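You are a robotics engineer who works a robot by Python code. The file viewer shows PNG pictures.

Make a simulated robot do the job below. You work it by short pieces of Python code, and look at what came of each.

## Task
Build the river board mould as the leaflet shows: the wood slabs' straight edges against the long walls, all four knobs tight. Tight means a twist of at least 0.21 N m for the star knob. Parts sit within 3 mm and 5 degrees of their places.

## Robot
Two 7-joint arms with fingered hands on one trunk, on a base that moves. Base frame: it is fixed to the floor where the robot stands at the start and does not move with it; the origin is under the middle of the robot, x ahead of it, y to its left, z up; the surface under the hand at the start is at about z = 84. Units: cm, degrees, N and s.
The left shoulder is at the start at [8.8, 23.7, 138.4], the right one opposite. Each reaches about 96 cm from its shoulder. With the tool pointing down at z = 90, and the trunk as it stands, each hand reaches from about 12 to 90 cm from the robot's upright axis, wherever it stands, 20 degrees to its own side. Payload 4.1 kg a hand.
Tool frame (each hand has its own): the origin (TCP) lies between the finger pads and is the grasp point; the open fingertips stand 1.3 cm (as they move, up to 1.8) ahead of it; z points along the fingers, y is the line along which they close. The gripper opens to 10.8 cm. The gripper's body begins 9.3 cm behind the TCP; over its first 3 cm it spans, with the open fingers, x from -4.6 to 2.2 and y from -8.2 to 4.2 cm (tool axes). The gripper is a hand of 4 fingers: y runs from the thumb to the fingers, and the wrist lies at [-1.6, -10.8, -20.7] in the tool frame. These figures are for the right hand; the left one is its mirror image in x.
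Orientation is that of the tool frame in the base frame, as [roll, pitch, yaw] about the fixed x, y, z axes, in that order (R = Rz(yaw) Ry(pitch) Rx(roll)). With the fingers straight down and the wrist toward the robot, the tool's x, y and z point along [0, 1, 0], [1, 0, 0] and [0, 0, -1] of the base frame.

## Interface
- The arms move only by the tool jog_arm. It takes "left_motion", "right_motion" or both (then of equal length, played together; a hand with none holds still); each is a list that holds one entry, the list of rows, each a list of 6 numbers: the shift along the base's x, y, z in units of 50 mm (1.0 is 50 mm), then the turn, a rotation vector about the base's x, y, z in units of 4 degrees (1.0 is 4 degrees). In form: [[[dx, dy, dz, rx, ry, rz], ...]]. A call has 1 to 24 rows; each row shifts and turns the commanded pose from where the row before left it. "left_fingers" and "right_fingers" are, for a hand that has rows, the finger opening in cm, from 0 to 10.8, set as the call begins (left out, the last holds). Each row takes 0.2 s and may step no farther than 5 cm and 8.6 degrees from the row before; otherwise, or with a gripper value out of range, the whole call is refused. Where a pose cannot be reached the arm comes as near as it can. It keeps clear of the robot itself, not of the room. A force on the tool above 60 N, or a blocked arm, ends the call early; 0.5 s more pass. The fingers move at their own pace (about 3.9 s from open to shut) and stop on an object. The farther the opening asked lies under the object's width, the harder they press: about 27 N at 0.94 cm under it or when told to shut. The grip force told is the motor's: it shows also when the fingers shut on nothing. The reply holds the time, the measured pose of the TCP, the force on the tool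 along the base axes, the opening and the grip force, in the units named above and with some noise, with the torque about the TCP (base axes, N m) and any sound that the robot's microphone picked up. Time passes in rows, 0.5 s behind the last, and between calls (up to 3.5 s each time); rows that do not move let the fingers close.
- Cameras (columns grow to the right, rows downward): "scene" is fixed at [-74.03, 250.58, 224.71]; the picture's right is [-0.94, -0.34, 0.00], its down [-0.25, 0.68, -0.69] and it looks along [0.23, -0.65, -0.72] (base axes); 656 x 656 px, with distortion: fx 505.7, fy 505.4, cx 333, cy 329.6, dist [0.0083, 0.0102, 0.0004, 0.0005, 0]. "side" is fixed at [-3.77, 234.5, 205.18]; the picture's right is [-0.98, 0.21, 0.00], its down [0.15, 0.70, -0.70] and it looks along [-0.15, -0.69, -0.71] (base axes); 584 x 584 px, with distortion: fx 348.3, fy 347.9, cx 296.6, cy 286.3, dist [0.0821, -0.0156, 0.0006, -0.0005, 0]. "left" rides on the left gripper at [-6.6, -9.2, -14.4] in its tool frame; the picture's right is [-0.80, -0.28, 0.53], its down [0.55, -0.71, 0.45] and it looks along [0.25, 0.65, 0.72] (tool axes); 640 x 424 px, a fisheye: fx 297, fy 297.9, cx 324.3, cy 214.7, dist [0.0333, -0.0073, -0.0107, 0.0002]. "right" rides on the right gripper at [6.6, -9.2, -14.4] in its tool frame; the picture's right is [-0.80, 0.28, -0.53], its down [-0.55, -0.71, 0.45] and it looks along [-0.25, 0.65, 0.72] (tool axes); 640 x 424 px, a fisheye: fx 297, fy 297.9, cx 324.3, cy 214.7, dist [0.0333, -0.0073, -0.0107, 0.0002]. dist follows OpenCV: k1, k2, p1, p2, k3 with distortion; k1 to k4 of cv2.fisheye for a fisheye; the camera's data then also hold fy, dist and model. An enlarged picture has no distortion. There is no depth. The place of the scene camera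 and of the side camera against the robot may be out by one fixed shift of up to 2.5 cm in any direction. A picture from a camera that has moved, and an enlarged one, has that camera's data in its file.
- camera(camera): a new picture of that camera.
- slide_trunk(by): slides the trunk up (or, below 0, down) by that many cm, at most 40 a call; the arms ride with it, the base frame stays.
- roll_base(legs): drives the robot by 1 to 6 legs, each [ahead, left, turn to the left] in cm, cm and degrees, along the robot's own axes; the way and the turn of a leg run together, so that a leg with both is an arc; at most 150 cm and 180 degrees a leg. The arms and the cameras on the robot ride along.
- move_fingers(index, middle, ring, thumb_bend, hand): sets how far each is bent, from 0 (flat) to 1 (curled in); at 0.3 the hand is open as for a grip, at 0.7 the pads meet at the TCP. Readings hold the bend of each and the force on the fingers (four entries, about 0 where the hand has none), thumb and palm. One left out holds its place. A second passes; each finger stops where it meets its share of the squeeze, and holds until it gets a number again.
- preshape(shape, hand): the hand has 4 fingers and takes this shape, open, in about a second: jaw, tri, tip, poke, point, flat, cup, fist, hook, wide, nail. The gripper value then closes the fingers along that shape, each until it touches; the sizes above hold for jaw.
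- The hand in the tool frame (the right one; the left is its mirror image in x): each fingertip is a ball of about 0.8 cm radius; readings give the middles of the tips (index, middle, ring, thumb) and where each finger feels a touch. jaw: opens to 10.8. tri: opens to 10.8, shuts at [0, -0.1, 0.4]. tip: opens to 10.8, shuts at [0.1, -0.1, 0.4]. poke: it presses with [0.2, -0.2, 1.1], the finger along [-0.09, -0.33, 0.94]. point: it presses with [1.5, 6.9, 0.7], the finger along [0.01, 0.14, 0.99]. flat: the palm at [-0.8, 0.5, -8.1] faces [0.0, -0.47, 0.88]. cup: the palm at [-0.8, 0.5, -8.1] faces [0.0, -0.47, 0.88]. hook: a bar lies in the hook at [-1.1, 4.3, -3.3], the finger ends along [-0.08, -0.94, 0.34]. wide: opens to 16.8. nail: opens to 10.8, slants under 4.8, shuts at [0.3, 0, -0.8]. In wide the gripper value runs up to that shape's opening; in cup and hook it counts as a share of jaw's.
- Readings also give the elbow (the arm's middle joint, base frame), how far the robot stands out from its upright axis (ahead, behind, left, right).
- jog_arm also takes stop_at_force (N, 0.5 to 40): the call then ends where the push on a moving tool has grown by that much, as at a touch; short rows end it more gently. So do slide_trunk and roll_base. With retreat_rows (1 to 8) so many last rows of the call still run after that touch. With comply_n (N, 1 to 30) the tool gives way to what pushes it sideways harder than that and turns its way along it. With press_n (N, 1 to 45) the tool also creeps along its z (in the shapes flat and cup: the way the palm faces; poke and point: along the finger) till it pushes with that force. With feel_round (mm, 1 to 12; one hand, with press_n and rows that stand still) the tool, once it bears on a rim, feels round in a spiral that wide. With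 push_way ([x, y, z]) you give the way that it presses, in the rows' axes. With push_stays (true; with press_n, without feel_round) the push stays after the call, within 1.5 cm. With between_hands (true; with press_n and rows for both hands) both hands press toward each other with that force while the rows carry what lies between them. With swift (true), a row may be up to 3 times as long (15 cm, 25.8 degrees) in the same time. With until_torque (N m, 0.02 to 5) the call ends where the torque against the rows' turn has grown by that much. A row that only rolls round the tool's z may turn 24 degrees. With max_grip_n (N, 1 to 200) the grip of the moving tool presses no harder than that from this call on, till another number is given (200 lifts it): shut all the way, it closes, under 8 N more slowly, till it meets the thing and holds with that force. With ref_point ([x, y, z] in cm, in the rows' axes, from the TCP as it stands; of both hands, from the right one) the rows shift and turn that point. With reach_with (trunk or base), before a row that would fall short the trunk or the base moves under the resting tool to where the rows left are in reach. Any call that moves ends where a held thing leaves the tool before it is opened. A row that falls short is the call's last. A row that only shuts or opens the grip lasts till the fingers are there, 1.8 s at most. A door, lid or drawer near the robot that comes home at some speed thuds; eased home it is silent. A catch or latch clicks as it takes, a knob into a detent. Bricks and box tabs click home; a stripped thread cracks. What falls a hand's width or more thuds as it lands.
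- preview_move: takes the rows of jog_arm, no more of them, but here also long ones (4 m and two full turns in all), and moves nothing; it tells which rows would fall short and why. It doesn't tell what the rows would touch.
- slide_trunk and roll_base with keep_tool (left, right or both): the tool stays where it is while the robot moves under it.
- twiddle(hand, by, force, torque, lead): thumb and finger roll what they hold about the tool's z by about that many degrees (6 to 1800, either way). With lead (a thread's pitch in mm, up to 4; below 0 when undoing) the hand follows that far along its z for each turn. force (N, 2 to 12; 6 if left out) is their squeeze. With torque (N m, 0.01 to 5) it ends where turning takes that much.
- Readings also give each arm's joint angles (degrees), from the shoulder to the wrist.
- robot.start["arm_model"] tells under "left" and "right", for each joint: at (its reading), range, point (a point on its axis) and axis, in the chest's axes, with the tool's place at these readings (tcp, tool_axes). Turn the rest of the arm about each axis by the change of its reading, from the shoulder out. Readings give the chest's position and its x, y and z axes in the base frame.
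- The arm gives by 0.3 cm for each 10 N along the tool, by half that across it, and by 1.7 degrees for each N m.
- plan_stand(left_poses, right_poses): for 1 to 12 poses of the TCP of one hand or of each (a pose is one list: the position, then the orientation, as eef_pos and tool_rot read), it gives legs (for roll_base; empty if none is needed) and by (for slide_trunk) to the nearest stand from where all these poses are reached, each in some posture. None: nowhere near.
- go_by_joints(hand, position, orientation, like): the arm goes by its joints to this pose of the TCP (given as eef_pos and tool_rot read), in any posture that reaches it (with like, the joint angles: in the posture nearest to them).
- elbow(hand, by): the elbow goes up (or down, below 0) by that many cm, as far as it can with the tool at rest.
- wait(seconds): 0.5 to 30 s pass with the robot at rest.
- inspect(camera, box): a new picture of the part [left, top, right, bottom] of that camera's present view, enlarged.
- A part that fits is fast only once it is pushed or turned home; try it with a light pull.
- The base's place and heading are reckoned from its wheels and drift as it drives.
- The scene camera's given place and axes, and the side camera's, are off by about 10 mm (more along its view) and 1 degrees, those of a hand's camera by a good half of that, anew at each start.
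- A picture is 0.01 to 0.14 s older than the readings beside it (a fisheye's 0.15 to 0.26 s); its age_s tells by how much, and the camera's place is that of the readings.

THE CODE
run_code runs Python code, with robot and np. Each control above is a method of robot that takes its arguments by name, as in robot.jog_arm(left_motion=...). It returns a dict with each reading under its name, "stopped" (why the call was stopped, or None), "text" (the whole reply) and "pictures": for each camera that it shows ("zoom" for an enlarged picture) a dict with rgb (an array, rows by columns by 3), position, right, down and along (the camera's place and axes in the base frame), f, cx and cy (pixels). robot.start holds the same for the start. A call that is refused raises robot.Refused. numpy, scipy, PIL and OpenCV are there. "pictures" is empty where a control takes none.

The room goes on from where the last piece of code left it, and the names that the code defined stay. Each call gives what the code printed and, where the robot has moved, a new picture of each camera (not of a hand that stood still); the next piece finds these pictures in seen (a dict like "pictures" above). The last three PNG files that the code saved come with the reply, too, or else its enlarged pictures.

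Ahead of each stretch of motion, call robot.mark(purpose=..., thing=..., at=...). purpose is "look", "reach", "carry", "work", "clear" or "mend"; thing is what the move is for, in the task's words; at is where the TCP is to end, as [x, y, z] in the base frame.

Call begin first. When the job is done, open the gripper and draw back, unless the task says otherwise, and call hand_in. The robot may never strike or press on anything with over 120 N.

Request:
begin()

```text
The code runs in /workdir/runs/start0.
t: 0.0
left_eef_pos: [63.63, 20.43, 113.65]
left_tool_rot: [-179.9, 0.0, 90.1]
left_contact_force: [-0.1, 0.2, -0.4]
left_wrist_torque: [0.02, -0.01, -0.01]
left_opening: 10.75
left_grasp_force: 0.1
left_shape: jaw
left_bend: [0.3, 0.3, 0.3, 0.3]
left_finger forces: [0.1, 0.0, 0.1, 0.0, 0.0, 0.1]
left_fingertips: [[-0.86, 6.17, 0.38], [1.03, 6.16, 0.38], [2.87, 6.21, 0.08], [0.65, -6.12, 0.16]]
left_joint angles: [53.9, 58.4, -56.8, 123.9, 41.1, -82.7, 73.7]
left_elbow: [34.49, 50.62, 129.26]
right_eef_pos: [57.75, -30.55, 114.1]
right_tool_rot: [-179.9, 0.0, 90.1]
right_contact_force: [0.1, 0.4, 0.1]
right_wrist_torque: [-0.02, -0.03, -0.03]
right_opening: 10.8
right_grasp_force: 0.0
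right_shape: jaw
right_bend: [0.3, 0.3, 0.3, 0.3]
right_finger forces: [0.0, 0.0, 0.0, 0.1, 0.0, 0.0]
right_fingertips: [[0.91, 6.1, 0.4], [-0.97, 6.16, 0.44], [-2.81, 6.12, 0.02], [-0.67, -6.13, 0.22]]
right_joint angles: [26.6, 18.1, 0.9, 128.1, 16.4, -115.5, 17.0]
right_elbow: [28.23, -34.29, 106.6]
trunk travel left (down, up): [-88.2, 5.8]
robot x, y, heading: [0.27, -0.28, 0.2]
stands out: [71.7, 28.9, 58.1, 40.8]
chest position: [0.59, 0.07, 137.53]
chest axes: [[1.0, 0.0, -0.0039], [0.0, 1.0, -0.0003], [0.0039, 0.0003, 1.0]]
at 0 s; pictures: scene, right, left, side
```

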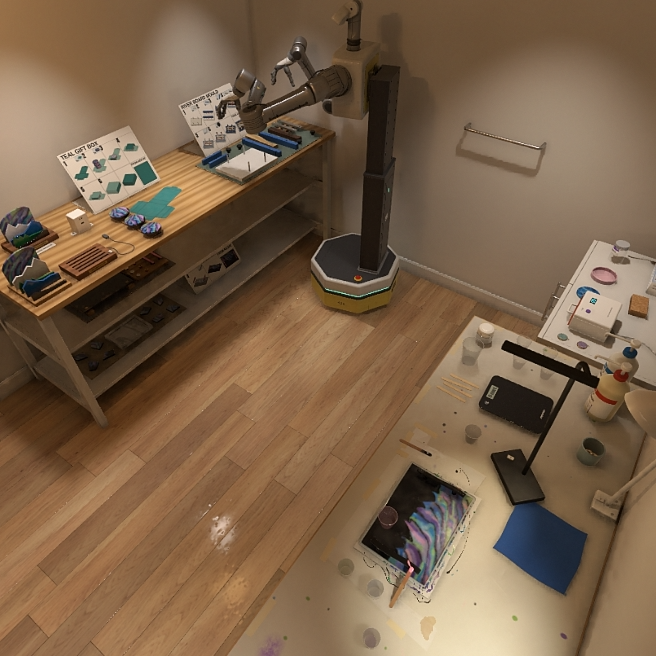

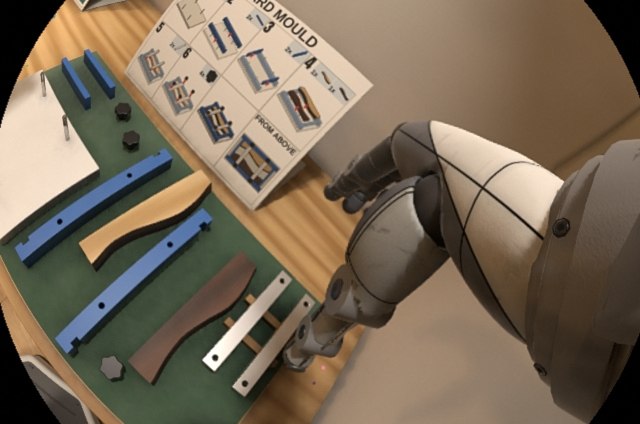

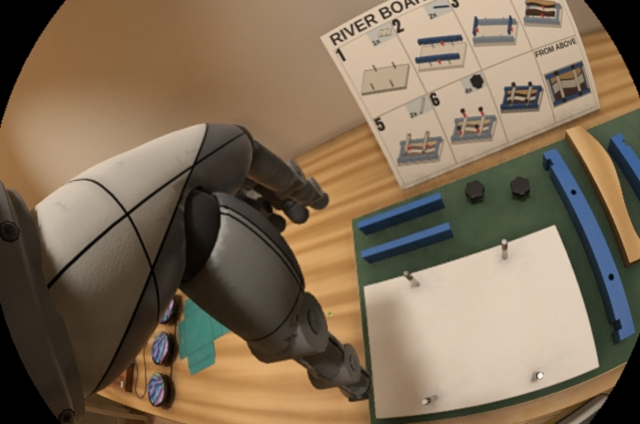

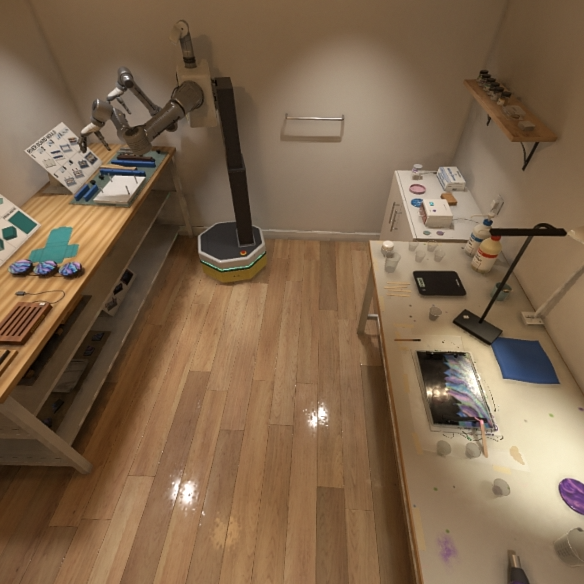

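```python
from PIL import Image
import cv2, json
print(robot.start.keys())
for k,v in robot.start['pictures'].items():
    print(k,{kk:(vv if kk!='rgb' else vv.shape) for kk,vv in v.items()})
print(robot.start['arm_model'])
r=robot.inspect(camera='left',box=[320,0,600,190]); print(r['text']); z1=r['pictures']['zoom']; print({kk:(vv if kk!='rgb' else vv.shape) for kk,vv in z1.items()})
r=robot.inspect(camera='right',box=[125,0,375,210]); z2=r['pictures']['zoom']
r=robot.inspect(camera='scene',box=[170,60,340,200]); z3=r['pictures']['zoom']
```

```text
dict_keys(['stopped', 'text', 't', 'left_eef_pos', 'left_tool_rot', 'left_contact_force', 'left_wrist_torque', 'left_opening', 'left_grasp_force', 'left_shape', 'left_bend', 'left_finger forces', 'left_fingertips', 'left_joint angles', 'left_elbow', 'right_eef_pos', 'right_tool_rot', 'right_contact_force', 'right_wrist_torque', 'right_opening', 'right_grasp_force', 'right_shape', 'right_bend', 'right_finger forces', 'right_fingertips', 'right_joint angles', 'right_elbow', 'trunk travel left (down, up)', 'robot x, y, heading', 'stands out', 'chest position', 'chest axes', 'pictures', 'arm_model'])
scene {'position': array([-74.03, 250.58, 224.71]), 'right': array([-0.941 , -0.3384,  0.    ]), 'down': array([-0.2453,  0.6821, -0.6889]), 'along': array([ 0.2331, -0.6483, -0.7248]), 'f': 505.7, 'cx': 333.0, 'cy': 329.6, 'fy': 505.4, 'dist': array([0.0083, 0.0102, 0.0004, 0.0005, 0.    ]), 'model': 'radial', 'age_s': 0.054, 'rgb': (656, 656, 3)}
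right {'position': array([ 48.57, -24.03, 128.49]), 'right': array([ 0.2857, -0.7974,  0.5314]), 'down': array([-0.706 , -0.5501, -0.4459]), 'along': array([ 0.6479, -0.2479, -0.7203]), 'f': 297.0, 'cx': 324.3, 'cy': 214.7, 'fy': 297.9, 'dist': array([ 0.0333, -0.0073, -0.0107,  0.0002]), 'model': 'fisheye', 'age_s': 0.195, 'rgb': (424, 640, 3)}
left {'position': array([ 54.43,  13.72, 128.18]), 'right': array([-0.2835, -0.7988, -0.5306]), 'down': array([-0.7063,  0.5482, -0.4479]), 'along': array([ 0.6486,  0.2478, -0.7196]), 'f': 297.0, 'cx': 324.3, 'cy': 214.7, 'fy': 297.9, 'dist': array([ 0.0333, -0.0073, -0.0107,  0.0002]), 'model': 'fisheye', 'age_s': 0.188, 'rgb': (424, 640, 3)}
side {'position': array([ -3.77, 234.5 , 205.18]), 'right': array([-0.9783,  0.2072,  0.    ]), 'down': array([ 0.1479,  0.6982, -0.7005]), 'along': array([-0.1451, -0.6853, -0.7137]), 'f': 348.3, 'cx': 296.6, 'cy': 286.3, 'fy': 347.9, 'dist': array([ 0.0821, -0.0156,  0.0006, -0.0005,  0.    ]), 'model': 'radial', 'age_s': 0.051, 'rgb': (584, 584, 3)}
{'left': {'at': [53.88, 58.38, -56.79, 123.9, 41.08, -82.7, 73.72], 'range': [[-66.0, 170.0], [-23.0, 147.0], [-147.0, 147.0], [2.0, 144.0], [-164.0, 164.0], [-115.0, 115.0], [-172.0, 172.0]], 'point': [[6.46, 16.53, 0.06], [8.22, 23.62, 0.92], [15.21, 32.36, -1.68], [33.95, 50.73, -7.97], [40.04, 41.54, -7.98], [51.71, 21.99, -2.66], [55.05, 22.0, -7.03]], 'axis': [[0.0012, -0.9553, -0.2958], [0.5864, -0.2389, 0.774], [-0.6088, -0.7603, 0.2265], [-0.1979, -0.1309, -0.9714], [-0.2981, 0.9521, -0.0676], [-0.7627, -0.2802, -0.5829], [-0.6071, -0.0003, 0.7946]], 'slides': [False, False, False, False, False, False, False], 'tcp': [62.67, 20.38, -23.28], 'tool_axes': [[0.0, 1.0, 0.0003], [1.0, 0.0, 0.0067], [0.0067, 0.0003, -1.0]]}, 'right': {'at':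 [26.57, 18.13, 0.93, 128.1, 16.36, -115.5, 17.05], 'range': [[-66.0, 170.0], [-23.0, 147.0], [-147.0, 147.0], [2.0, 144.0], [-164.0, 164.0], [-115.0, 115.0], [-172.0, 172.0]], 'point': [[6.46, -16.6, 0.05], [7.44, -23.9, 0.27], [12.61, -27.11, -9.46], [27.5, -34.24, -30.81], [34.84, -31.91, -22.92], [45.88, -32.21, -2.32], [49.22, -32.21, -6.69]], 'axis': [[-0.0012, -0.9554, 0.2953], [-0.8927, -0.1321, -0.4309], [0.4506, -0.2797, -0.8478], [-0.023, -0.953, 0.3022], [0.4243, 0.2644, 0.866], [0.2329, -0.9561, 0.1778], [0.6072, 0.0001, -0.7946]], 'slides': [False, False, False, False, False, False, False], 'tcp': [56.84, -30.59, -22.94], 'tool_axes': [[0.0001, 1.0, 0.0002], [1.0, -0.0001, 0.0067], [0.0067, 0.0002, -1.0]]}}
1.00 times; it has an f, cx and cy of its own
{'position': array([ 54.43,  13.72, 128.18]), 'right': array([-0.2835, -0.7988, -0.5306]), 'down': array([-0.7063,  0.5482, -0.4479]), 'along': array([ 0.6486,  0.2478, -0.7196]), 'f': 296.0, 'cx': 5.0, 'cy': 634.7, 'age_s': 0.188, 'rgb': (640, 640, 3)}
at 0 s; pictures: 002_zoom.png, 003_zoom.png, 004_zoom.png
```

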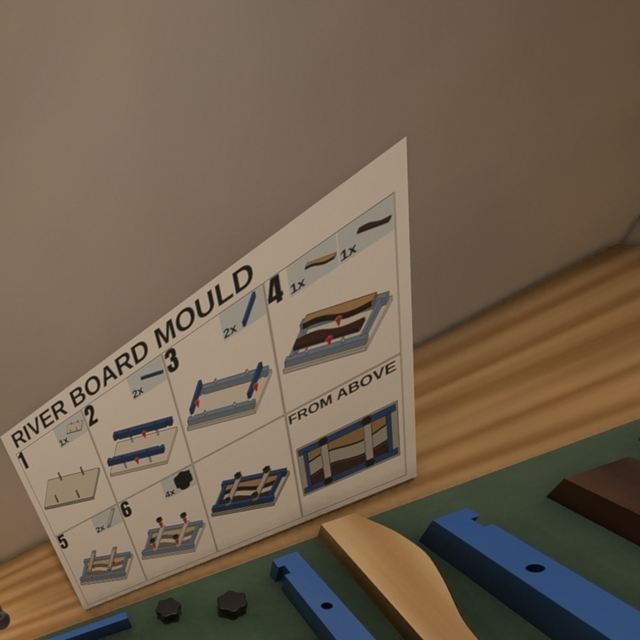

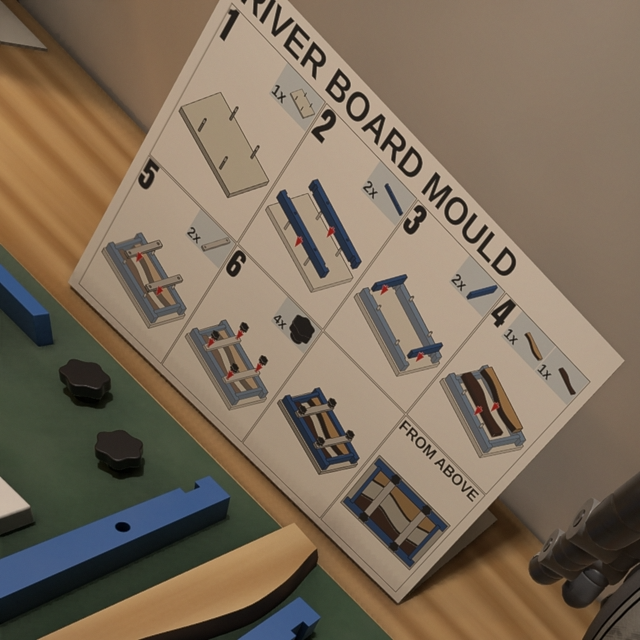

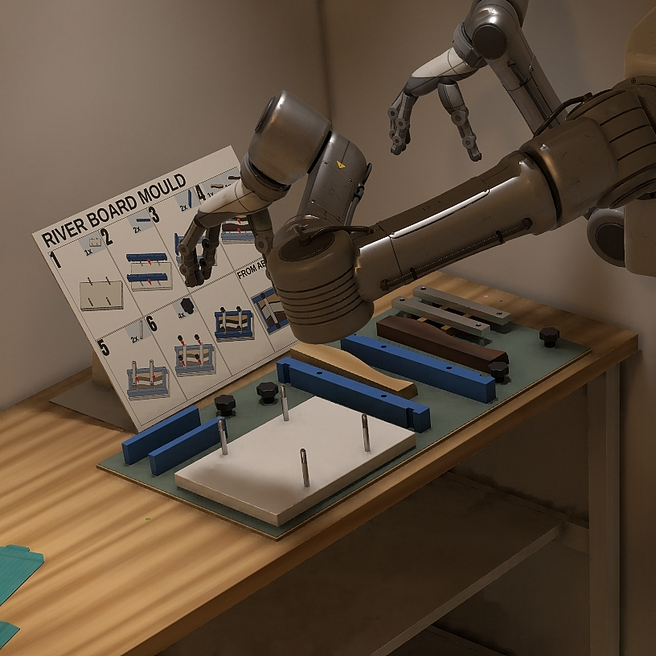

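```python
def Z(cam,box):
    r=robot.inspect(camera=cam,box=[int(b) for b in box]); z=r['pictures']['zoom']; return z
def save(z,name):
    a=z['rgb'] if isinstance(z,dict) else z
    Image.fromarray(np.asarray(a).astype(np.uint8)).save(name)
za=Z('right',[220,125,290,195]); save(za,'a.png')
zb=Z('right',[270,60,360,140]); save(zb,'b.png')
zc=Z('right',[195,10,290,100]); save(zc,'c.png')
print(za['f'],za['cx'],za['cy'],za['along'])
```

```text
2387.5 907.0 783.8 [ 0.6479 -0.2479 -0.7203]
at 0 s; pictures: a.png, b.png, c.png
```

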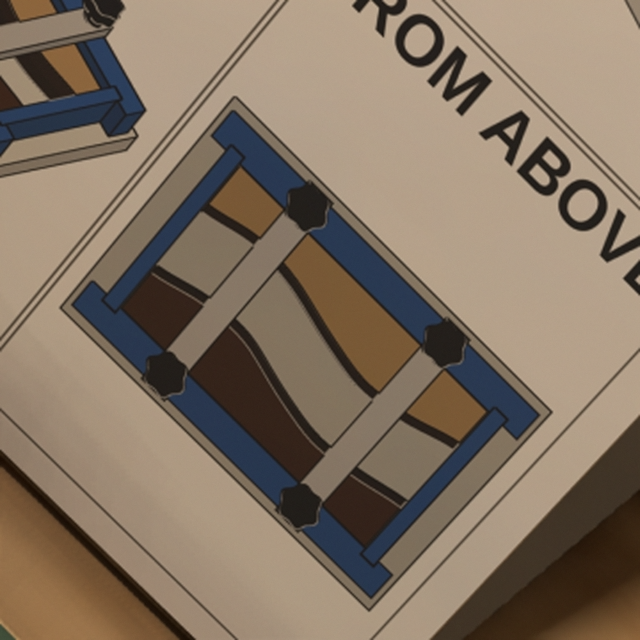

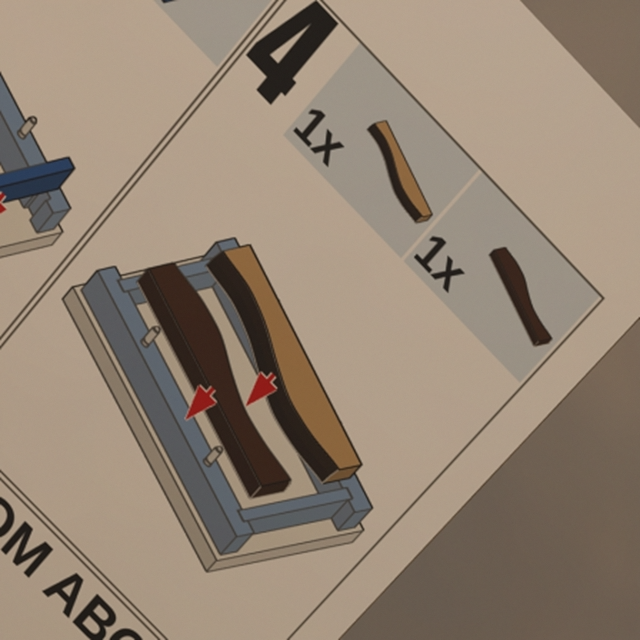

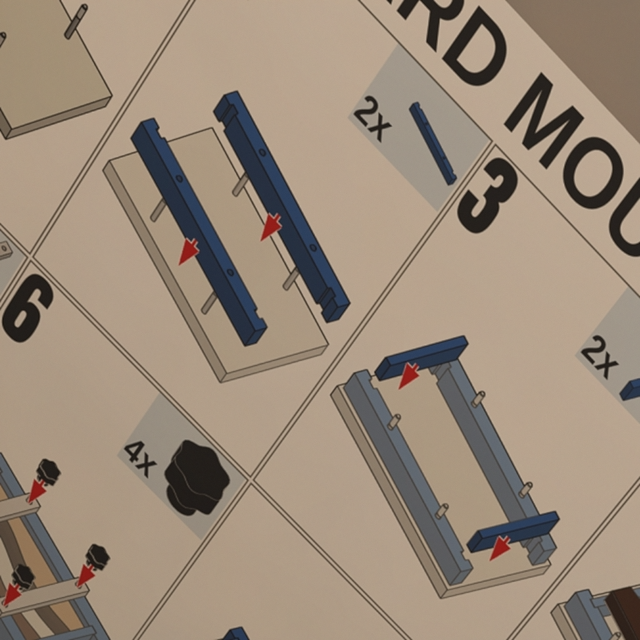

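```python
za=Z('left',[385,95,455,175]); save(za,'a.png')
zb=Z('left',[430,65,510,150]); save(zb,'b.png')
zc=Z('right',[190,95,245,150]); save(zc,'c.png')
```

```text
at 0 s; pictures: a.png, b.png, c.png
```

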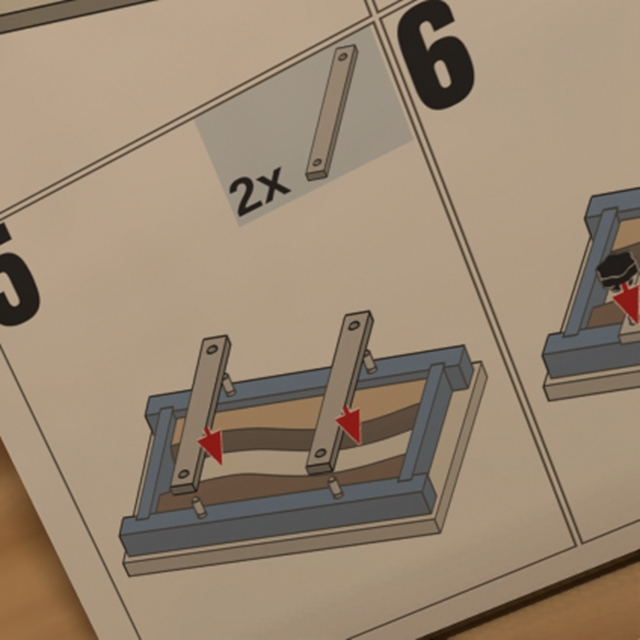

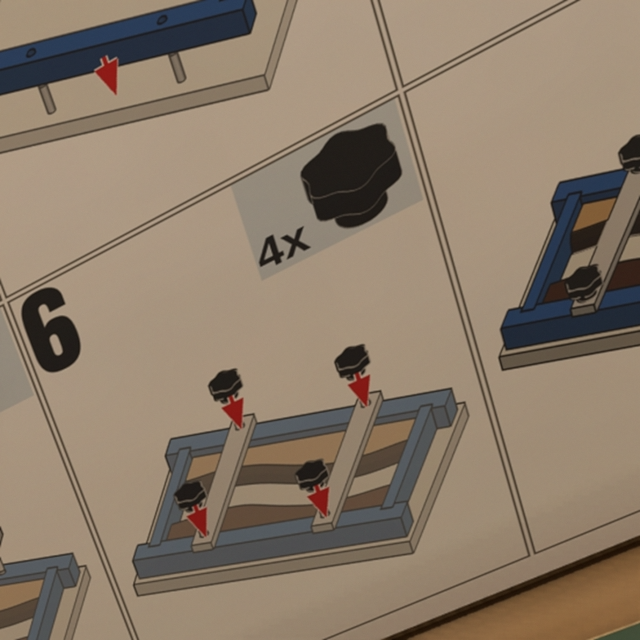

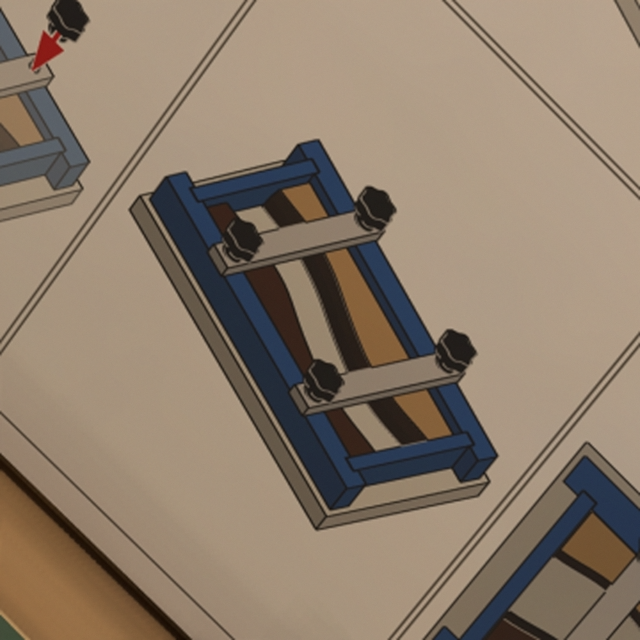

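```python
za=Z('right',[190,260,330,400]); save(za,'a.png')
zb=Z('right',[40,190,260,410]); save(zb,'b.png')
zc=Z('right',[10,110,220,320]); save(zc,'c.png')
R0={'bars':za,'mid':zb,'near':zc}
```

```text
at 0 s; pictures: a.png, b.png, c.png
```

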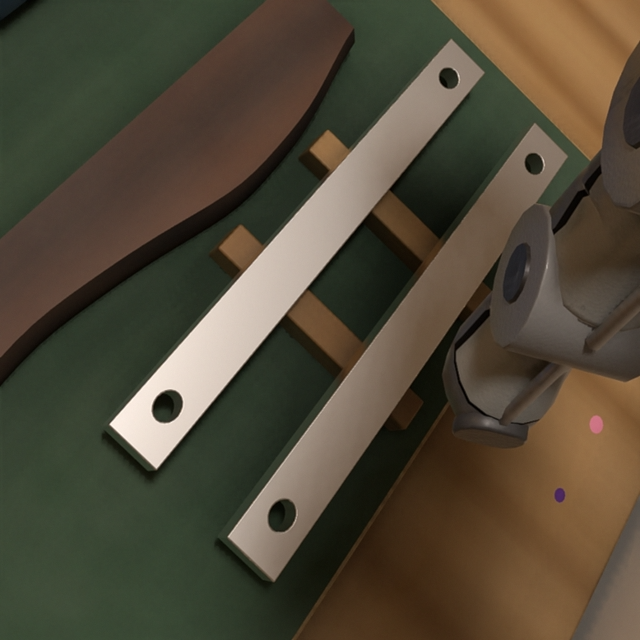

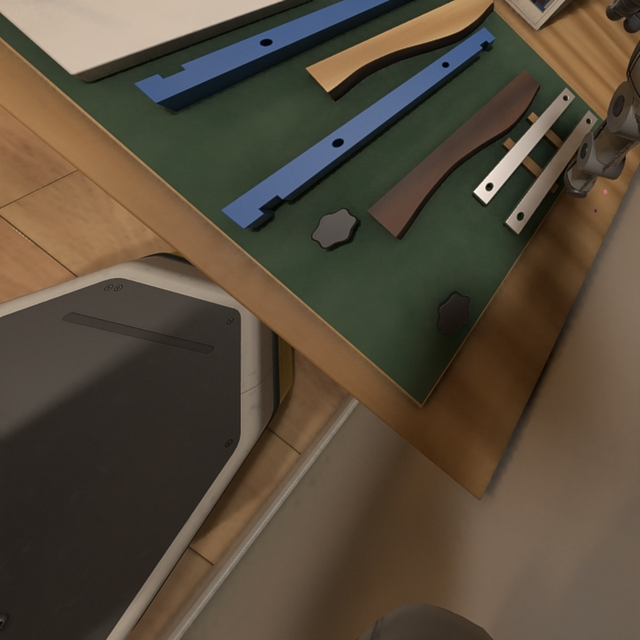

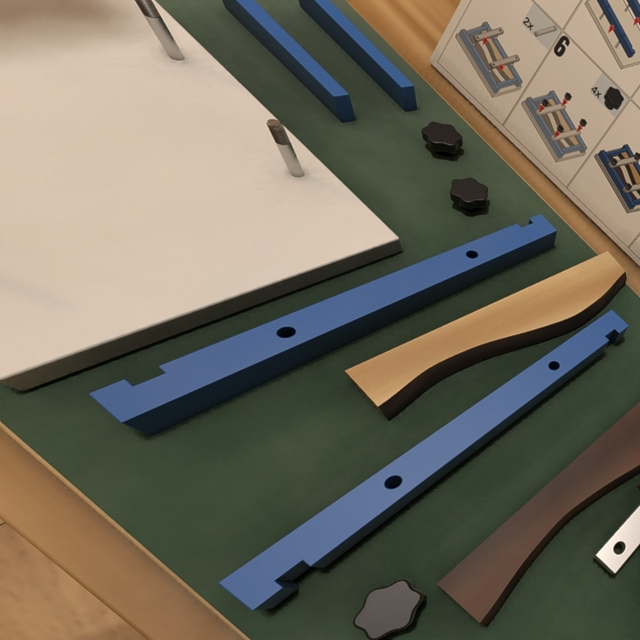

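```python
from scipy.spatial.transform import Rotation as Rot
from scipy.optimize import least_squares
np.set_printoptions(precision=3,suppress=True,linewidth=160)
def camR(p): return np.array([p['right'],p['down'],p['along']]).T
def proj(p,X):
    X=np.asarray(X,float); sh=X.shape[:-1]
    c=(X.reshape(-1,3)-p['position'])@camR(p)
    fy=p.get('fy',p['f'])
    m=p.get('model')
    if m=='fisheye':
        r=np.hypot(c[:,0],c[:,1]); th=np.arctan2(r,c[:,2]); k=p['dist']
        td=th*(1+k[0]*th**2+k[1]*th**4+k[2]*th**6+k[3]*th**8)
        s=td/np.maximum(r,1e-9); x=c[:,0]*s; y=c[:,1]*s
    else:
        x=c[:,0]/c[:,2]; y=c[:,1]/c[:,2]
        if m=='radial':
            k1,k2,p1,p2,k3=p['dist']; r2=x*x+y*y; d=1+k1*r2+k2*r2**2+k3*r2**3
            x,y=x*d+2*p1*x*y+p2*(r2+2*x*x), y*d+p1*(r2+2*y*y)+2*p2*x*y
    return np.stack([p['f']*x+p['cx'],fy*y+p['cy']],-1).reshape(*sh,2)
def rayc(p,uv):
    u,v=uv; fy=p.get('fy',p['f']); x=(u-p['cx'])/p['f']; y=(v-p['cy'])/fy
    m=p.get('model')
    if m=='fisheye':
        td=np.hypot(x,y); th=td; k=p['dist']
        for i in range(30): th=td/(1+k[0]*th**2+k[1]*th**4+k[2]*th**6+k[3]*th**8)
        d=np.array([np.sin(th)*x/td,np.sin(th)*y/td,np.cos(th)])
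    elif m=='radial':
        q=cv2.undistortPoints(np.array([[[x,y]]],float),np.eye(3),np.array(p['dist']))[0,0]; d=np.array([q[0],q[1],1])
    else: d=np.array([x,y,1.])
    return d/np.linalg.norm(d)
def ray(p,uv): return camR(p)@rayc(p,uv)
def onz(p,uv,z):
    d=ray(p,uv); return p['position']+d*(z-p['position'][2])/d[2]
def tri(obs):
    A=np.zeros((3,3)); b=np.zeros(3)
    for p,uv in obs:
        d=ray(p,uv); M=np.eye(3)-np.outer(d,d); A+=M; b+=M@p['position']
    X=np.linalg.solve(A,b)
    return X,[round(float(np.linalg.norm(np.cross(X-p['position'],ray(p,uv)))),2) for p,uv in obs]
def ortho(p,z,xr,yr,s=10,grid=5):
    xs=np.arange(xr[1],xr[0],-1/s); ys=np.arange(yr[1],yr[0],-1/s)
    X=np.stack(list(np.meshgrid(xs,ys,indexing='ij'))+[np.full((len(xs),len(ys)),z)],-1)
    uv=proj(p,X).astype(np.float32)
    im=cv2.remap(np.ascontiguousarray(p['rgb']).astype(np.uint8),uv[...,0],uv[...,1],cv2.INTER_CUBIC)
    if grid:
        ov=im.copy()
        for x in np.arange(np.ceil(xr[0]/grid)*grid,xr[1],grid):
            r=int(round((xr[1]-x)*s)); cv2.line(ov,(0,r),(im.shape[1],r),(255,255,0),1); cv2.putText(im,'%g'%x,(2,r-2),0,0.4,(255,0,0),1); cv2.putText(ov,'%g'%x,(2,r-2),0,0.4,(255,0,0),1)
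        for y in np.arange(np.ceil(yr[0]/grid)*grid,yr[1],grid):
            c=int(round((yr[1]-y)*s)); cv2.line(ov,(c,0),(c,im.shape[0]),(255,255,0),1); cv2.putText(im,'%g'%y,(c+2,12),0,0.4,(255,0,0),1); cv2.putText(ov,'%g'%y,(c+2,12),0,0.4,(255,0,0),1)
        im=cv2.addWeighted(im,0.75,ov,0.25,0)
    return im
S0=robot.start['pictures']
save(ortho(S0['right'],87,(25,90),(-60,35),10),'a.png')
save(ortho(S0['left'],87,(25,90),(-40,55),10),'b.png')
zs=Z('side',[65,140,175,220]); save(zs,'c.png')
```

```text
at 0 s; pictures: a.png, b.png, c.png
```

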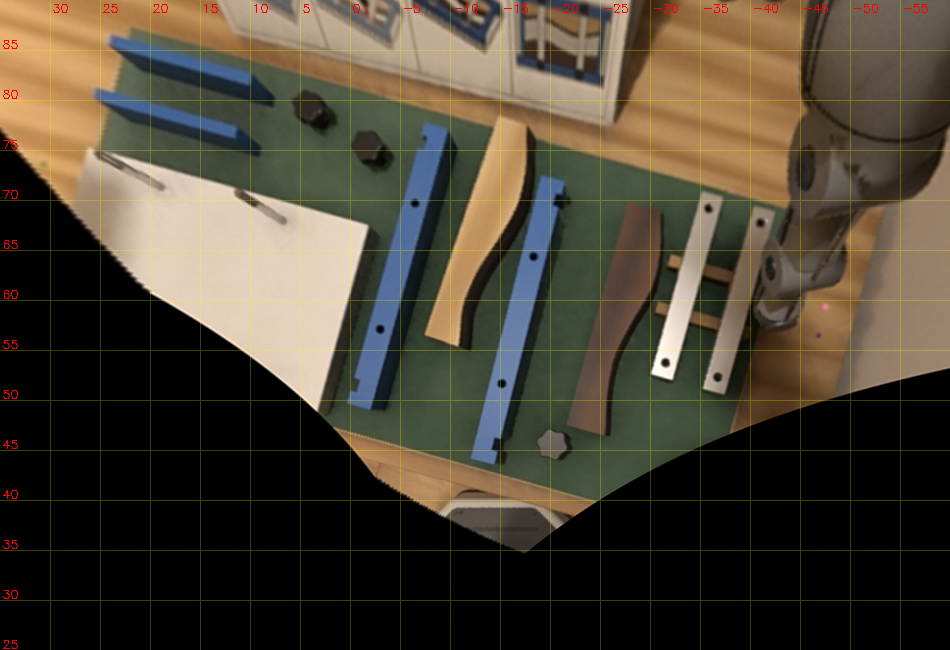

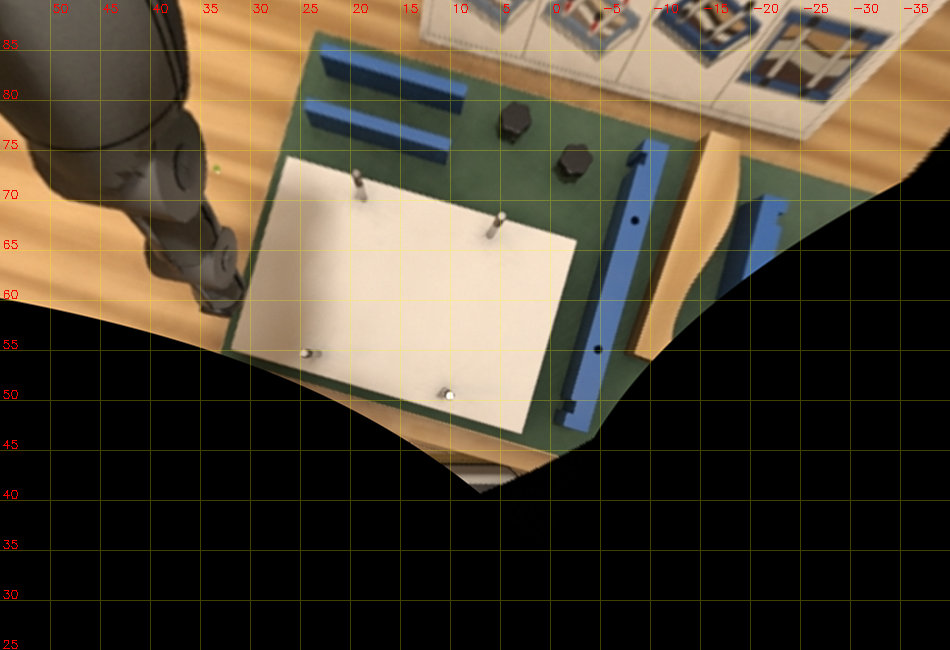

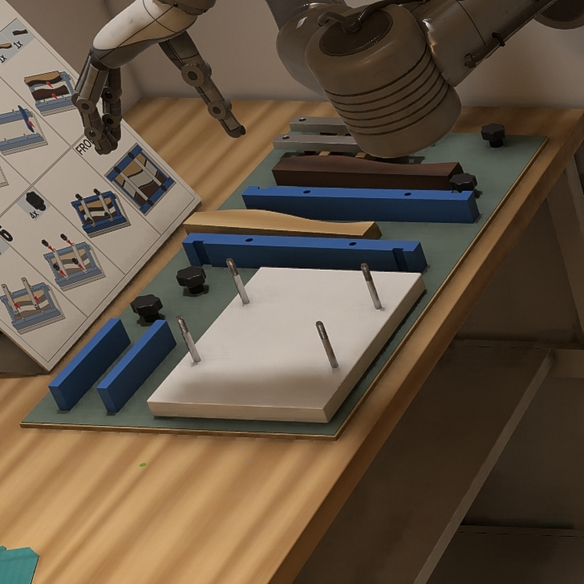

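```python
SZ={'left':(640,424),'right':(640,424),'scene':(656,656),'side':(584,584)}
def cur(cam): return robot.camera(camera=cam)['pictures'][cam]
def zoom_at(cam,X,half,p=None):
    p=p or cur(cam)
    X=np.array(X,float); uv=proj(p,X); d=np.linalg.norm(X-p['position']); h=max(8,half/d*p['f'])
    W,H=SZ[cam]
    box=[max(0,uv[0]-h),max(0,uv[1]-h),min(W,uv[0]+h),min(H,uv[1]+h)]
    return Z(cam,box)
r=robot.camera(camera='left'); print(r.keys()); print(r['text'])
za=Z('left',[350,170,540,300]); save(za,'a.png')
zb=zoom_at('scene',[61,14.7,87],20); save(zb,'b.png')
zc=zoom_at('side',[61,14.7,87],20); save(zc,'c.png')
for z in (za,zb,zc): print(z['f'],z['cx'],z['cy'])
for uv in [(270,238),(380,238),(200,236)]: print(onz(S0['side'],uv,0))
for uv in [(402,268),(540,326)]: print(onz(S0['scene'],uv,0))
```

```text
dict_keys(['stopped', 'text', 'taken', 'pictures'])
taken
786.2 -68.3 251.5
4955.9 1155.7 2063.2
3826.0 2140.4 1337.5
[-34.063 -30.98    0.   ]
[-136.288   -9.059    0.   ]
[ 30.642 -47.421   0.   ]
[-26.814 -22.069   0.   ]
[-120.682    3.538    0.   ]
at 0 s; pictures: a.png, b.png, c.png
```

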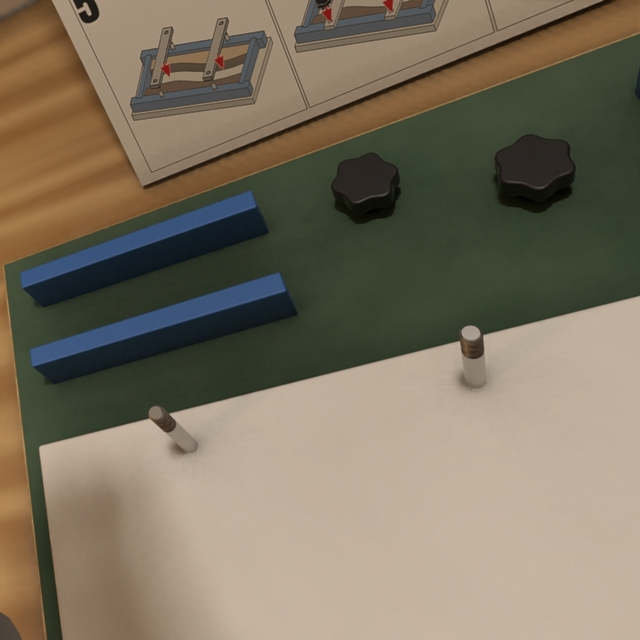

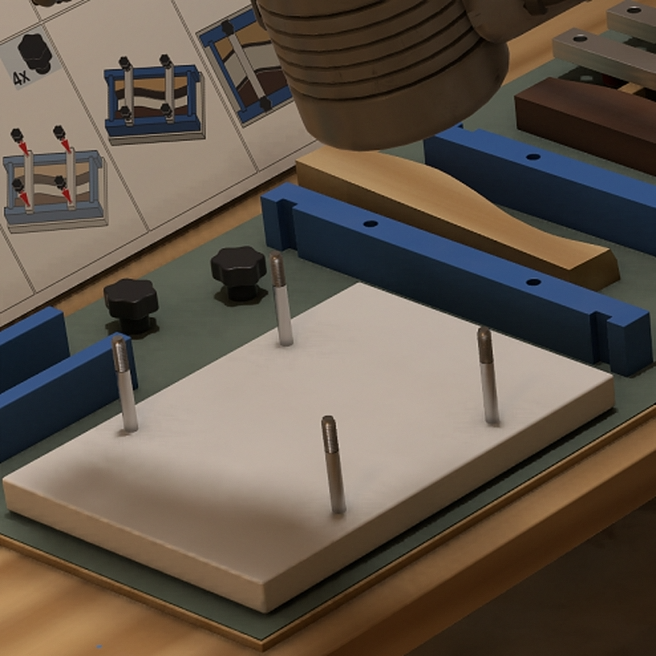

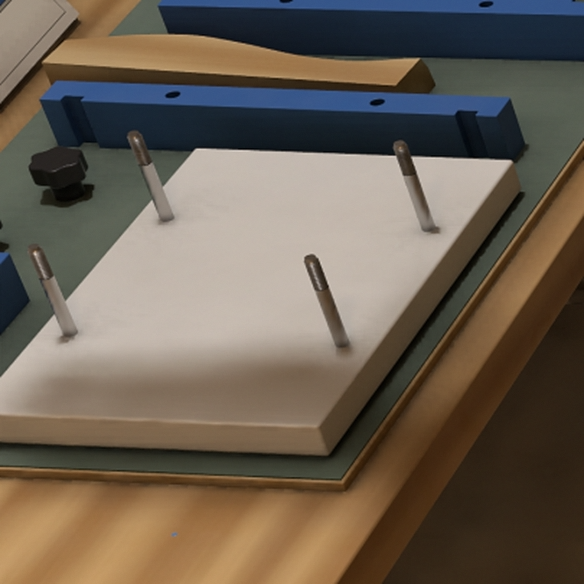

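```python
import time
def state():
    return ST
ST=robot.start
def tiles(cam,boxes):
    return [Z(cam,b) for b in boxes]
def grid_boxes(x0,y0,x1,y1,s=100,ov=8):
    out=[]
    nx=max(1,int(np.ceil((x1-x0-ov)/(s-ov)))); ny=max(1,int(np.ceil((y1-y0-ov)/(s-ov))))
    for a in np.linspace(x0,max(x0,x1-s),nx):
        for b in np.linspace(y0,max(y0,y1-s),ny): out.append([a,b,min(a+s,x1),min(b+s,y1)])
    return out
class View:
    def __init__(s,cam,boxes,st=None):
        s.cam=cam; s.p=cur(cam); s.t=tiles(cam,boxes); s.st=st or ST
    def add(s,boxes): s.t+=tiles(s.cam,boxes)
    def sample(s,D):
        # D: directions in camera axes (h,w,3)
        p=dict(s.p); p.update(position=np.zeros(3),right=np.array([1.,0,0]),down=np.array([0,1.,0]),along=np.array([0,0,1.]))
        uv=proj(p,D).astype(np.float32)
        im=cv2.remap(np.ascontiguousarray(s.p['rgb']).astype(np.uint8),uv[...,0],uv[...,1],cv2.INTER_CUBIC)
        best=np.zeros(D.shape[:2])
        zz=np.maximum(D[...,2],1e-6); x=D[...,0]/zz; y=D[...,1]/zz
        for t in s.t:
            u=(t['f']*x+t['cx']).astype(np.float32); v=(t['f']*y+t['cy']).astype(np.float32); H,W=t['rgb'].shape[:2]
            m=(u>=1)&(u<W-2)&(v>=1)&(v<H-2)&(t['f']>best)
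            if m.any():
                w=cv2.remap(np.ascontiguousarray(t['rgb']).astype(np.uint8),np.clip(u,-5,W+5),np.clip(v,-5,H+5),cv2.INTER_LINEAR); im[m]=w[m]; best[m]=t['f']
        return im
t0=time.time()
VL0=View('left',grid_boxes(340,110,640,424,80))
print(time.time()-t0,len(VL0.t),[round(t['f']) for t in VL0.t])
VR0=View('right',grid_boxes(0,40,330,424,80))
print(time.time()-t0,len(VR0.t),[round(t['f']) for t in VR0.t])
VS0=View('scene',grid_boxes(190,110,330,190,80))
VD0=View('side',grid_boxes(65,140,175,215,75))
def orthoV(V,z,xr,yr,s=10,grid=5,pose=None,fr=None):
    C,R=pose or (V.p['position'],camR(V.p))
    xs=np.arange(xr[1],xr[0],-1/s); ys=np.arange(yr[1],yr[0],-1/s)
    X=np.stack(list(np.meshgrid(xs,ys,indexing='ij'))+[np.full((len(xs),len(ys)),z)],-1)
    if fr is not None: X=X@fr[1].T+fr[0]
    im=V.sample((X-C)@R)
    if grid:
        ov=im.copy()
        for x in np.arange(np.ceil(xr[0]/grid)*grid,xr[1],grid):
            r=int(round((xr[1]-x)*s)); cv2.line(ov,(0,r),(im.shape[1],r),(255,255,0),1)
            for I in (im,ov): cv2.putText(I,'%g'%x,(2,r-2),0,0.4,(255,0,0),1)
        for y in np.arange(np.ceil(yr[0]/grid)*grid,yr[1],grid):
            c=int(round((yr[1]-y)*s)); cv2.line(ov,(c,0),(c,im.shape[0]),(255,255,0),1)
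            for I in (im,ov): cv2.putText(I,'%g'%y,(c+2,12),0,0.4,(255,0,0),1)
        im=cv2.addWeighted(im,0.75,ov,0.25,0)
    return im
save(orthoV(VR0,87,(30,85),(-55,5),16),'a.png')
save(orthoV(VL0,86,(42,90),(-25,35),16),'b.png')
print(time.time()-t0)
```

```text
28.913384914398193 25 [2174, 2267, 2204, 1957, 1576, 1923, 2044, 1954, 1786, 1395, 1569, 1707, 1604, 1417, 1161, 1151, 1288, 1186, 1001, 757, 706, 827, 737, 348, 412]
64.63219690322876 30 [372, 321, 744, 679, 347, 416, 894, 1108, 1264, 1186, 996, 744, 1368, 1583, 1741, 1662, 1471, 1191, 1685, 1970, 2100, 2038, 1848, 1444, 1865, 2174, 2314, 2267, 2015, 1635]
72.7903904914856
at 0 s; pictures: a.png, b.png
```

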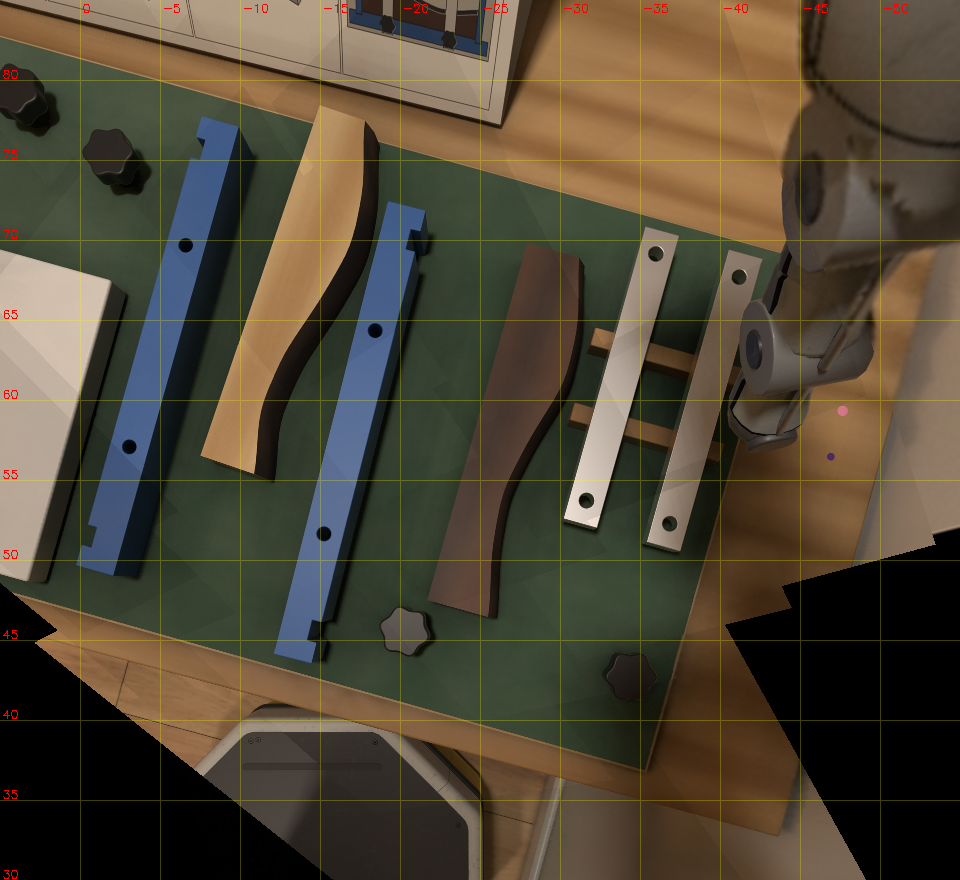

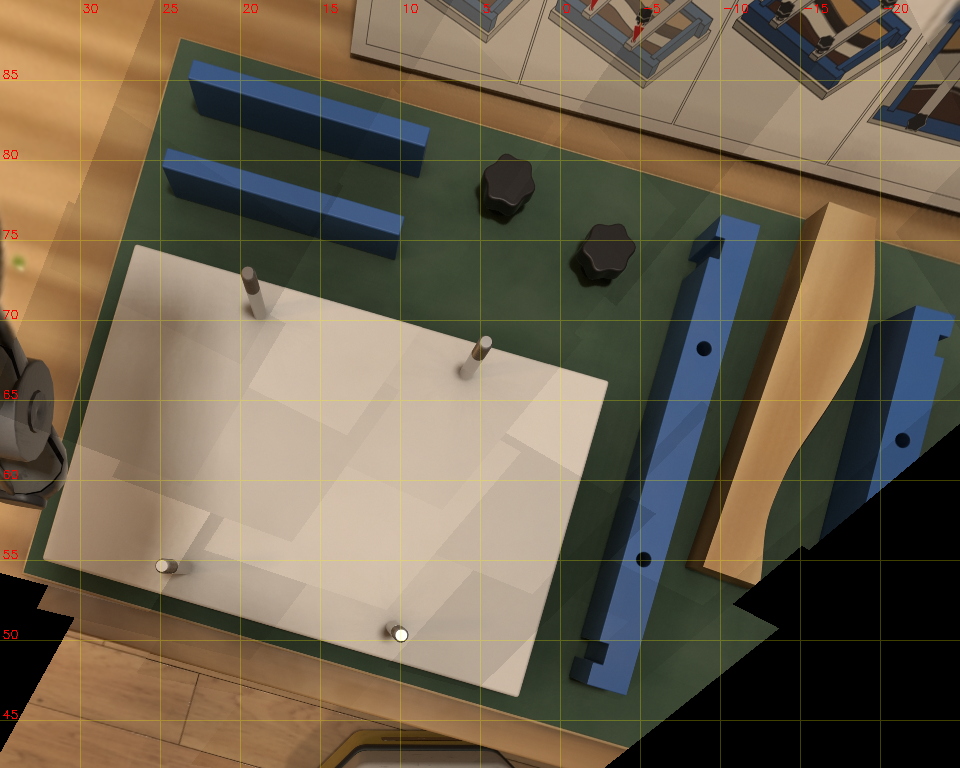

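```python
for i in range(3):
    p=cur('right'); print(p['position'],p['along'],p['right'])
def Rz(a): return Rot.from_euler('z',a,degrees=True).as_matrix()
def RV(v): return Rot.from_rotvec(np.radians(v)).as_matrix()
P={}; PR={}
def par(n,v,sig=None):
    P[n]=np.atleast_1d(np.array(v,float))
    if sig is not None: PR[n]=(P[n].copy(),np.broadcast_to(np.array(sig,float),P[n].shape).copy())
    elif n in PR: del PR[n]
for c in ('left','right'): par('cam_'+c,[0]*6,[.45,.45,.6,.5,.5,.5])
for c in ('scene','side'): par('cam_'+c,[0]*6,[1.8,1.8,2.2,1,1,1])
VIEWS={}
def addview(n,V):
    V.name=n; VIEWS[n]=V
    if V.cam in('left','right'): par('v_'+n,[0]*6,[.02,.02,.02,.03,.03,.03])
def campose(V,Q=None):
    Q=Q or P
    R0=camR(V.p); U,_,Wt=np.linalg.svd(R0); R0=U@Wt
    d=Q['cam_'+V.cam]
    if 'v_'+getattr(V,'name','') in Q: d=d+Q['v_'+V.name]
    return V.p['position']+R0@d[:3], R0@RV(d[3:])
for n,V in (('L0',VL0),('R0',VR0),('S0',VS0),('D0',VD0)): addview(n,V)
# frames: local x = away from robot (v), local y = to the left (u)
par('zmat',[84.3],2)
par('plate',[60.8,15,-16]); par('pdim',[10.1,15.3,2.0]); par('stud',[8.4,6.7,6.0,0.4])
par('A',[62.5,-5.5,-15.5]); par('B',[57.5,-17,-14]); par('wdim',[14.4,1.2,3.4,6.7])
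def fr(Q,n):
    q=Q[n]
    if len(q)==3: return np.array([q[0],q[1],Q['zmat'][0]]),Rz(q[2])
    return q[:3],Rot.from_euler('xyz',q[3:],degrees=True).as_matrix()
def W(Q,n,x):
    o,R=fr(Q,n); return np.asarray(x,float)@R.T+o
def pc(sx,sy): return lambda Q:W(Q,'plate',[sx*Q['pdim'][0],sy*Q['pdim'][1],Q['pdim'][2]])
def stt(sx,sy): return lambda Q:W(Q,'plate',[sx*Q['stud'][0],sy*Q['stud'][1],Q['pdim'][2]+Q['stud'][2]])
def wc(n,sx,sy): return lambda Q:W(Q,n,[sx*Q['wdim'][0],sy*Q['wdim'][1],Q['wdim'][2]])
def wh(n,sx): return lambda Q:W(Q,n,[sx*Q['wdim'][3],0,Q['wdim'][2]])
PTS=[]
def addo(vn,z,top,left,s,lst,sig=0.06):
    V=VIEWS[vn]
    for f,(c,r) in lst:
        X=np.array([top-r/s,left-c/s,z]); d=(X-V.p['position'])@camR(V.p); PTS.append((vn,d/np.linalg.norm(d),f,sig))
def addz(vn,z,lst,sig=0.1):
    for f,uv in lst: PTS.append((vn,rayc(z,uv),f,sig))
addo('R0',87,85,5,16,[(wh('A',1),(185.5,245)),(wh('A',-1),(129,446.5)),(wc('A',1,1),(202,116)),(wc('A',1,-1),(238,126)),(wc('A',-1,1),(77,565)),(wc('A',-1,-1),(114,575)),
 (wh('B',1),(375,330.5)),(wh('B',-1),(323.5,533.5)),(wc('B',1,1),(388,201)),(wc('B',1,-1),(425,210)),(wc('B',-1,1),(274,653)),(wc('B',-1,-1),(312,663)),(pc(1,-1),(111,281)),(pc(-1,-1),(27,580))])
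addo('L0',86,90,35,16,[(wh('A',1),(703.5,348.5)),(wh('A',-1),(643.5,559.5)),(wc('A',1,1),(722,214)),(wc('A',1,-1),(760,226)),(wc('A',-1,1),(589,684)),(wc('A',-1,-1),(627,695)),
 (wh('B',1),(902.5,440)),(wc('B',1,1),(916,306)),(wc('B',1,-1),(954,315)),(pc(1,1),(136,245)),(pc(1,-1),(608,382)),(pc(-1,1),(43,558)),(pc(-1,-1),(518,696)),
 (stt(1,1),(248,272)),(stt(1,-1),(486,342)),(stt(-1,1),(162,566)),(stt(-1,-1),(401,635))])
addz('S0',zb,[(pc(1,1),(4,480)),(pc(1,-1),(360,282)),(pc(-1,-1),(613,376)),(pc(-1,1),(264,583)),(stt(1,1),(118,339)),(stt(1,-1),(277,254)),(stt(-1,-1),(484,328)),(stt(-1,1),(328,418)),(wh('A',1),(370.5,223.5)),(wh('A',-1),(533.5,282)),(wh('B',1),(533,156.5))])
addz('D0',zc,[(pc(1,-1),(194,149)),(pc(-1,-1),(514,161)),(pc(-1,1),(322,428)),(stt(1,1),(34,246)),(stt(1,-1),(133,132)),(stt(-1,-1),(400,142)),(stt(-1,1),(310,256)),(wh('A',1),(173,94.5)),(wh('A',-1),(377,102))])
EDG={}   # key -> (view, dirs, fun, kind, sig)
EXTRA={}
def edge_res(Q,cp,e):
    vn,D,f,kind,sig=e; C,R=cp[vn]; Dw=D@R.T
    if kind=='line':
        a,b=f(Q)[:2]; t=(b-a)/np.linalg.norm(b-a); n=np.cross(Dw,t); n/=np.linalg.norm(n,axis=1)[:,None]
        return n@(C-a)
    if kind=='cyl':
        a,b,rr=f(Q); t=(b-a)/np.linalg.norm(b-a); n=np.cross(Dw,t); n/=np.linalg.norm(n,axis=1)[:,None]
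        return n@(C-a)-rr
    if kind=='circ':
        c,nrm,rr=f(Q); s=((c-C)@nrm)/(Dw@nrm); X=C+Dw*s[:,None]; e_=X-c; r=np.linalg.norm(e_,axis=1); e_/=r[:,None]
        t=np.cross(nrm,e_); n=np.cross(Dw,t); n/=np.linalg.norm(n,axis=1)[:,None]
        return (r-rr)*np.abs((n*e_).sum(1))
class Rec(dict):
    def __getitem__(s,k): s.used.add(k); return dict.__getitem__(s,k)
def blocks(pts,edges):
    B=[]
    for o in pts:
        def g(Q,o=o):
            vn,d,f,sig=o; C,R=campose(VIEWS[vn],Q); c=(f(Q)-C)@R; return (c-d*(c@d))/sig
        B.append(g)
    for e in edges:
        B.append(lambda Q,e=e:edge_res(Q,{e[0]:campose(VIEWS[e[0]],Q)},e)/e[4])
    return B
def solve(free=None,pts=None,edges=None,it=8,show=True):
    global COV,IDX
    pts=PTS if pts is None else pts; edges=list(EDG.values()) if edges is None else edges
    B=[(g,True) for g in blocks(pts,edges)]+[(g,False) for g in EXTRA.values()]
    dep=[]
    for g,_ in B:
        Q=Rec(P); Q.used=set(); g(Q); dep.append(Q.used)
    allu=set().union(*dep); free=[n for n in (free or P) if n in allu]
    IDX={}; k=0
    for n in free: IDX[n]=slice(k,k+len(P[n])); k+=len(P[n])
    for i in range(it):
        H=np.eye(k)*1e-3; b=np.zeros(k)
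        for (g,rob),u in zip(B,dep):
            ns=[n for n in free if n in u]
            if not ns: continue
            r=np.atleast_1d(g(P)); J=[]; ix=[]
            for n in ns:
                for j in range(len(P[n])):
                    P[n][j]+=1e-5; J.append((np.atleast_1d(g(P))-r)/1e-5); P[n][j]-=1e-5; ix.append(IDX[n].start+j)
            J=np.array(J).T; w=1/(1+(r/(2 if i>1 else 10))**2) if rob else np.ones(len(r))
            H[np.ix_(ix,ix)]+=J.T@(J*w[:,None]); b[ix]+=J.T@(w*r)
        for n in free:
            if n in PR:
                m,s=PR[n]; ii=np.arange(k)[IDX[n]]; H[ii,ii]+=1/s**2; b[ii]+=(P[n]-m)/s**2
        dx=-np.linalg.solve(H,b)
        for n in free: P[n]+=dx[IDX[n]]
        if np.abs(dx).max()<2e-4 and i>2: break
    COV=np.linalg.inv(H); sd=np.sqrt(np.diag(COV))
    if show:
        for n in free:
            if (show is True and not n.startswith('v_')) or (show is not True and n in show): print(n,P[n],'+-',sd[IDX[n]])
solve(it=15)
for o,g in zip(PTS,blocks(PTS,[])): print(o[0],round(np.linalg.norm(g(P))*o[3],2),end='; ')
```

```text
[ 48.57 -24.03 128.49] [ 0.648 -0.248 -0.72 ] [ 0.286 -0.797  0.531]
[ 48.57 -24.03 128.49] [ 0.648 -0.248 -0.72 ] [ 0.286 -0.797  0.531]
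[ 48.57 -24.03 128.49] [ 0.648 -0.248 -0.72 ] [ 0.286 -0.797  0.531]
cam_left [-0.411  0.048  1.027  0.167 -0.359 -0.454] +- [0.345 0.342 0.412 0.216 0.199 0.197]
cam_right [ 0.353  0.452 -0.751 -0.125 -0.169  0.051] +- [0.362 0.358 0.426 0.255 0.316 0.258]
cam_scene [ 0.517 -0.6    0.746  0.883  0.067 -0.182] +- [1.208 1.055 1.555 0.159 0.212 0.232]
cam_side [-0.813  0.777  1.351 -0.041  0.388 -0.007] +- [1.147 0.972 1.4   0.203 0.235 0.255]
zmat [84.3] +- [1.988]
plate [ 61.478  15.163 -15.801] +- [0.392 0.346 0.24 ]
pdim [ 9.891 14.898  2.579] +- [0.059 0.088 2.039]
stud [7.963 6.485 5.655 0.4  ] +- [ 0.051  0.045  0.065 31.623]
A [ 62.399  -5.333 -15.637] +- [0.405 0.352 0.262]
B [ 57.053 -17.196 -14.175] +- [0.403 0.365 0.269]
wdim [14.392  1.175  3.686  6.464] +- [0.09  0.019 2.039 0.045]
R0 0.01; R0 0.03; R0 0.03; R0 0.01; R0 0.0; R0 0.02; R0 0.0; R0 0.03; R0 0.01; R0 0.02; R0 0.03; R0 0.05; R0 0.04; R0 0.03; L0 0.04; L0 0.04; L0 0.04; L0 0.03; L0 0.04; L0 0.02; L0 0.01; L0 0.04; L0 0.03; L0 0.01; L0 0.01; L0 0.04; L0 0.02; L0 0.03; L0 0.02; L0 0.04; L0 0.02; S0 0.03; S0 0.06; S0 0.04; S0 0.07; S0 0.08; S0 0.07; S0 0.04; S0 0.04; S0 0.03; S0 0.03; S0 0.04; D0 0.09; D0 0.05; D0 0.1; D0 0.01; D0 0.03; D0 0.01; D0 0.09; D0 0.06; D0 0.04;
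at 0 s; pictures: none, as the robot has not moved
```

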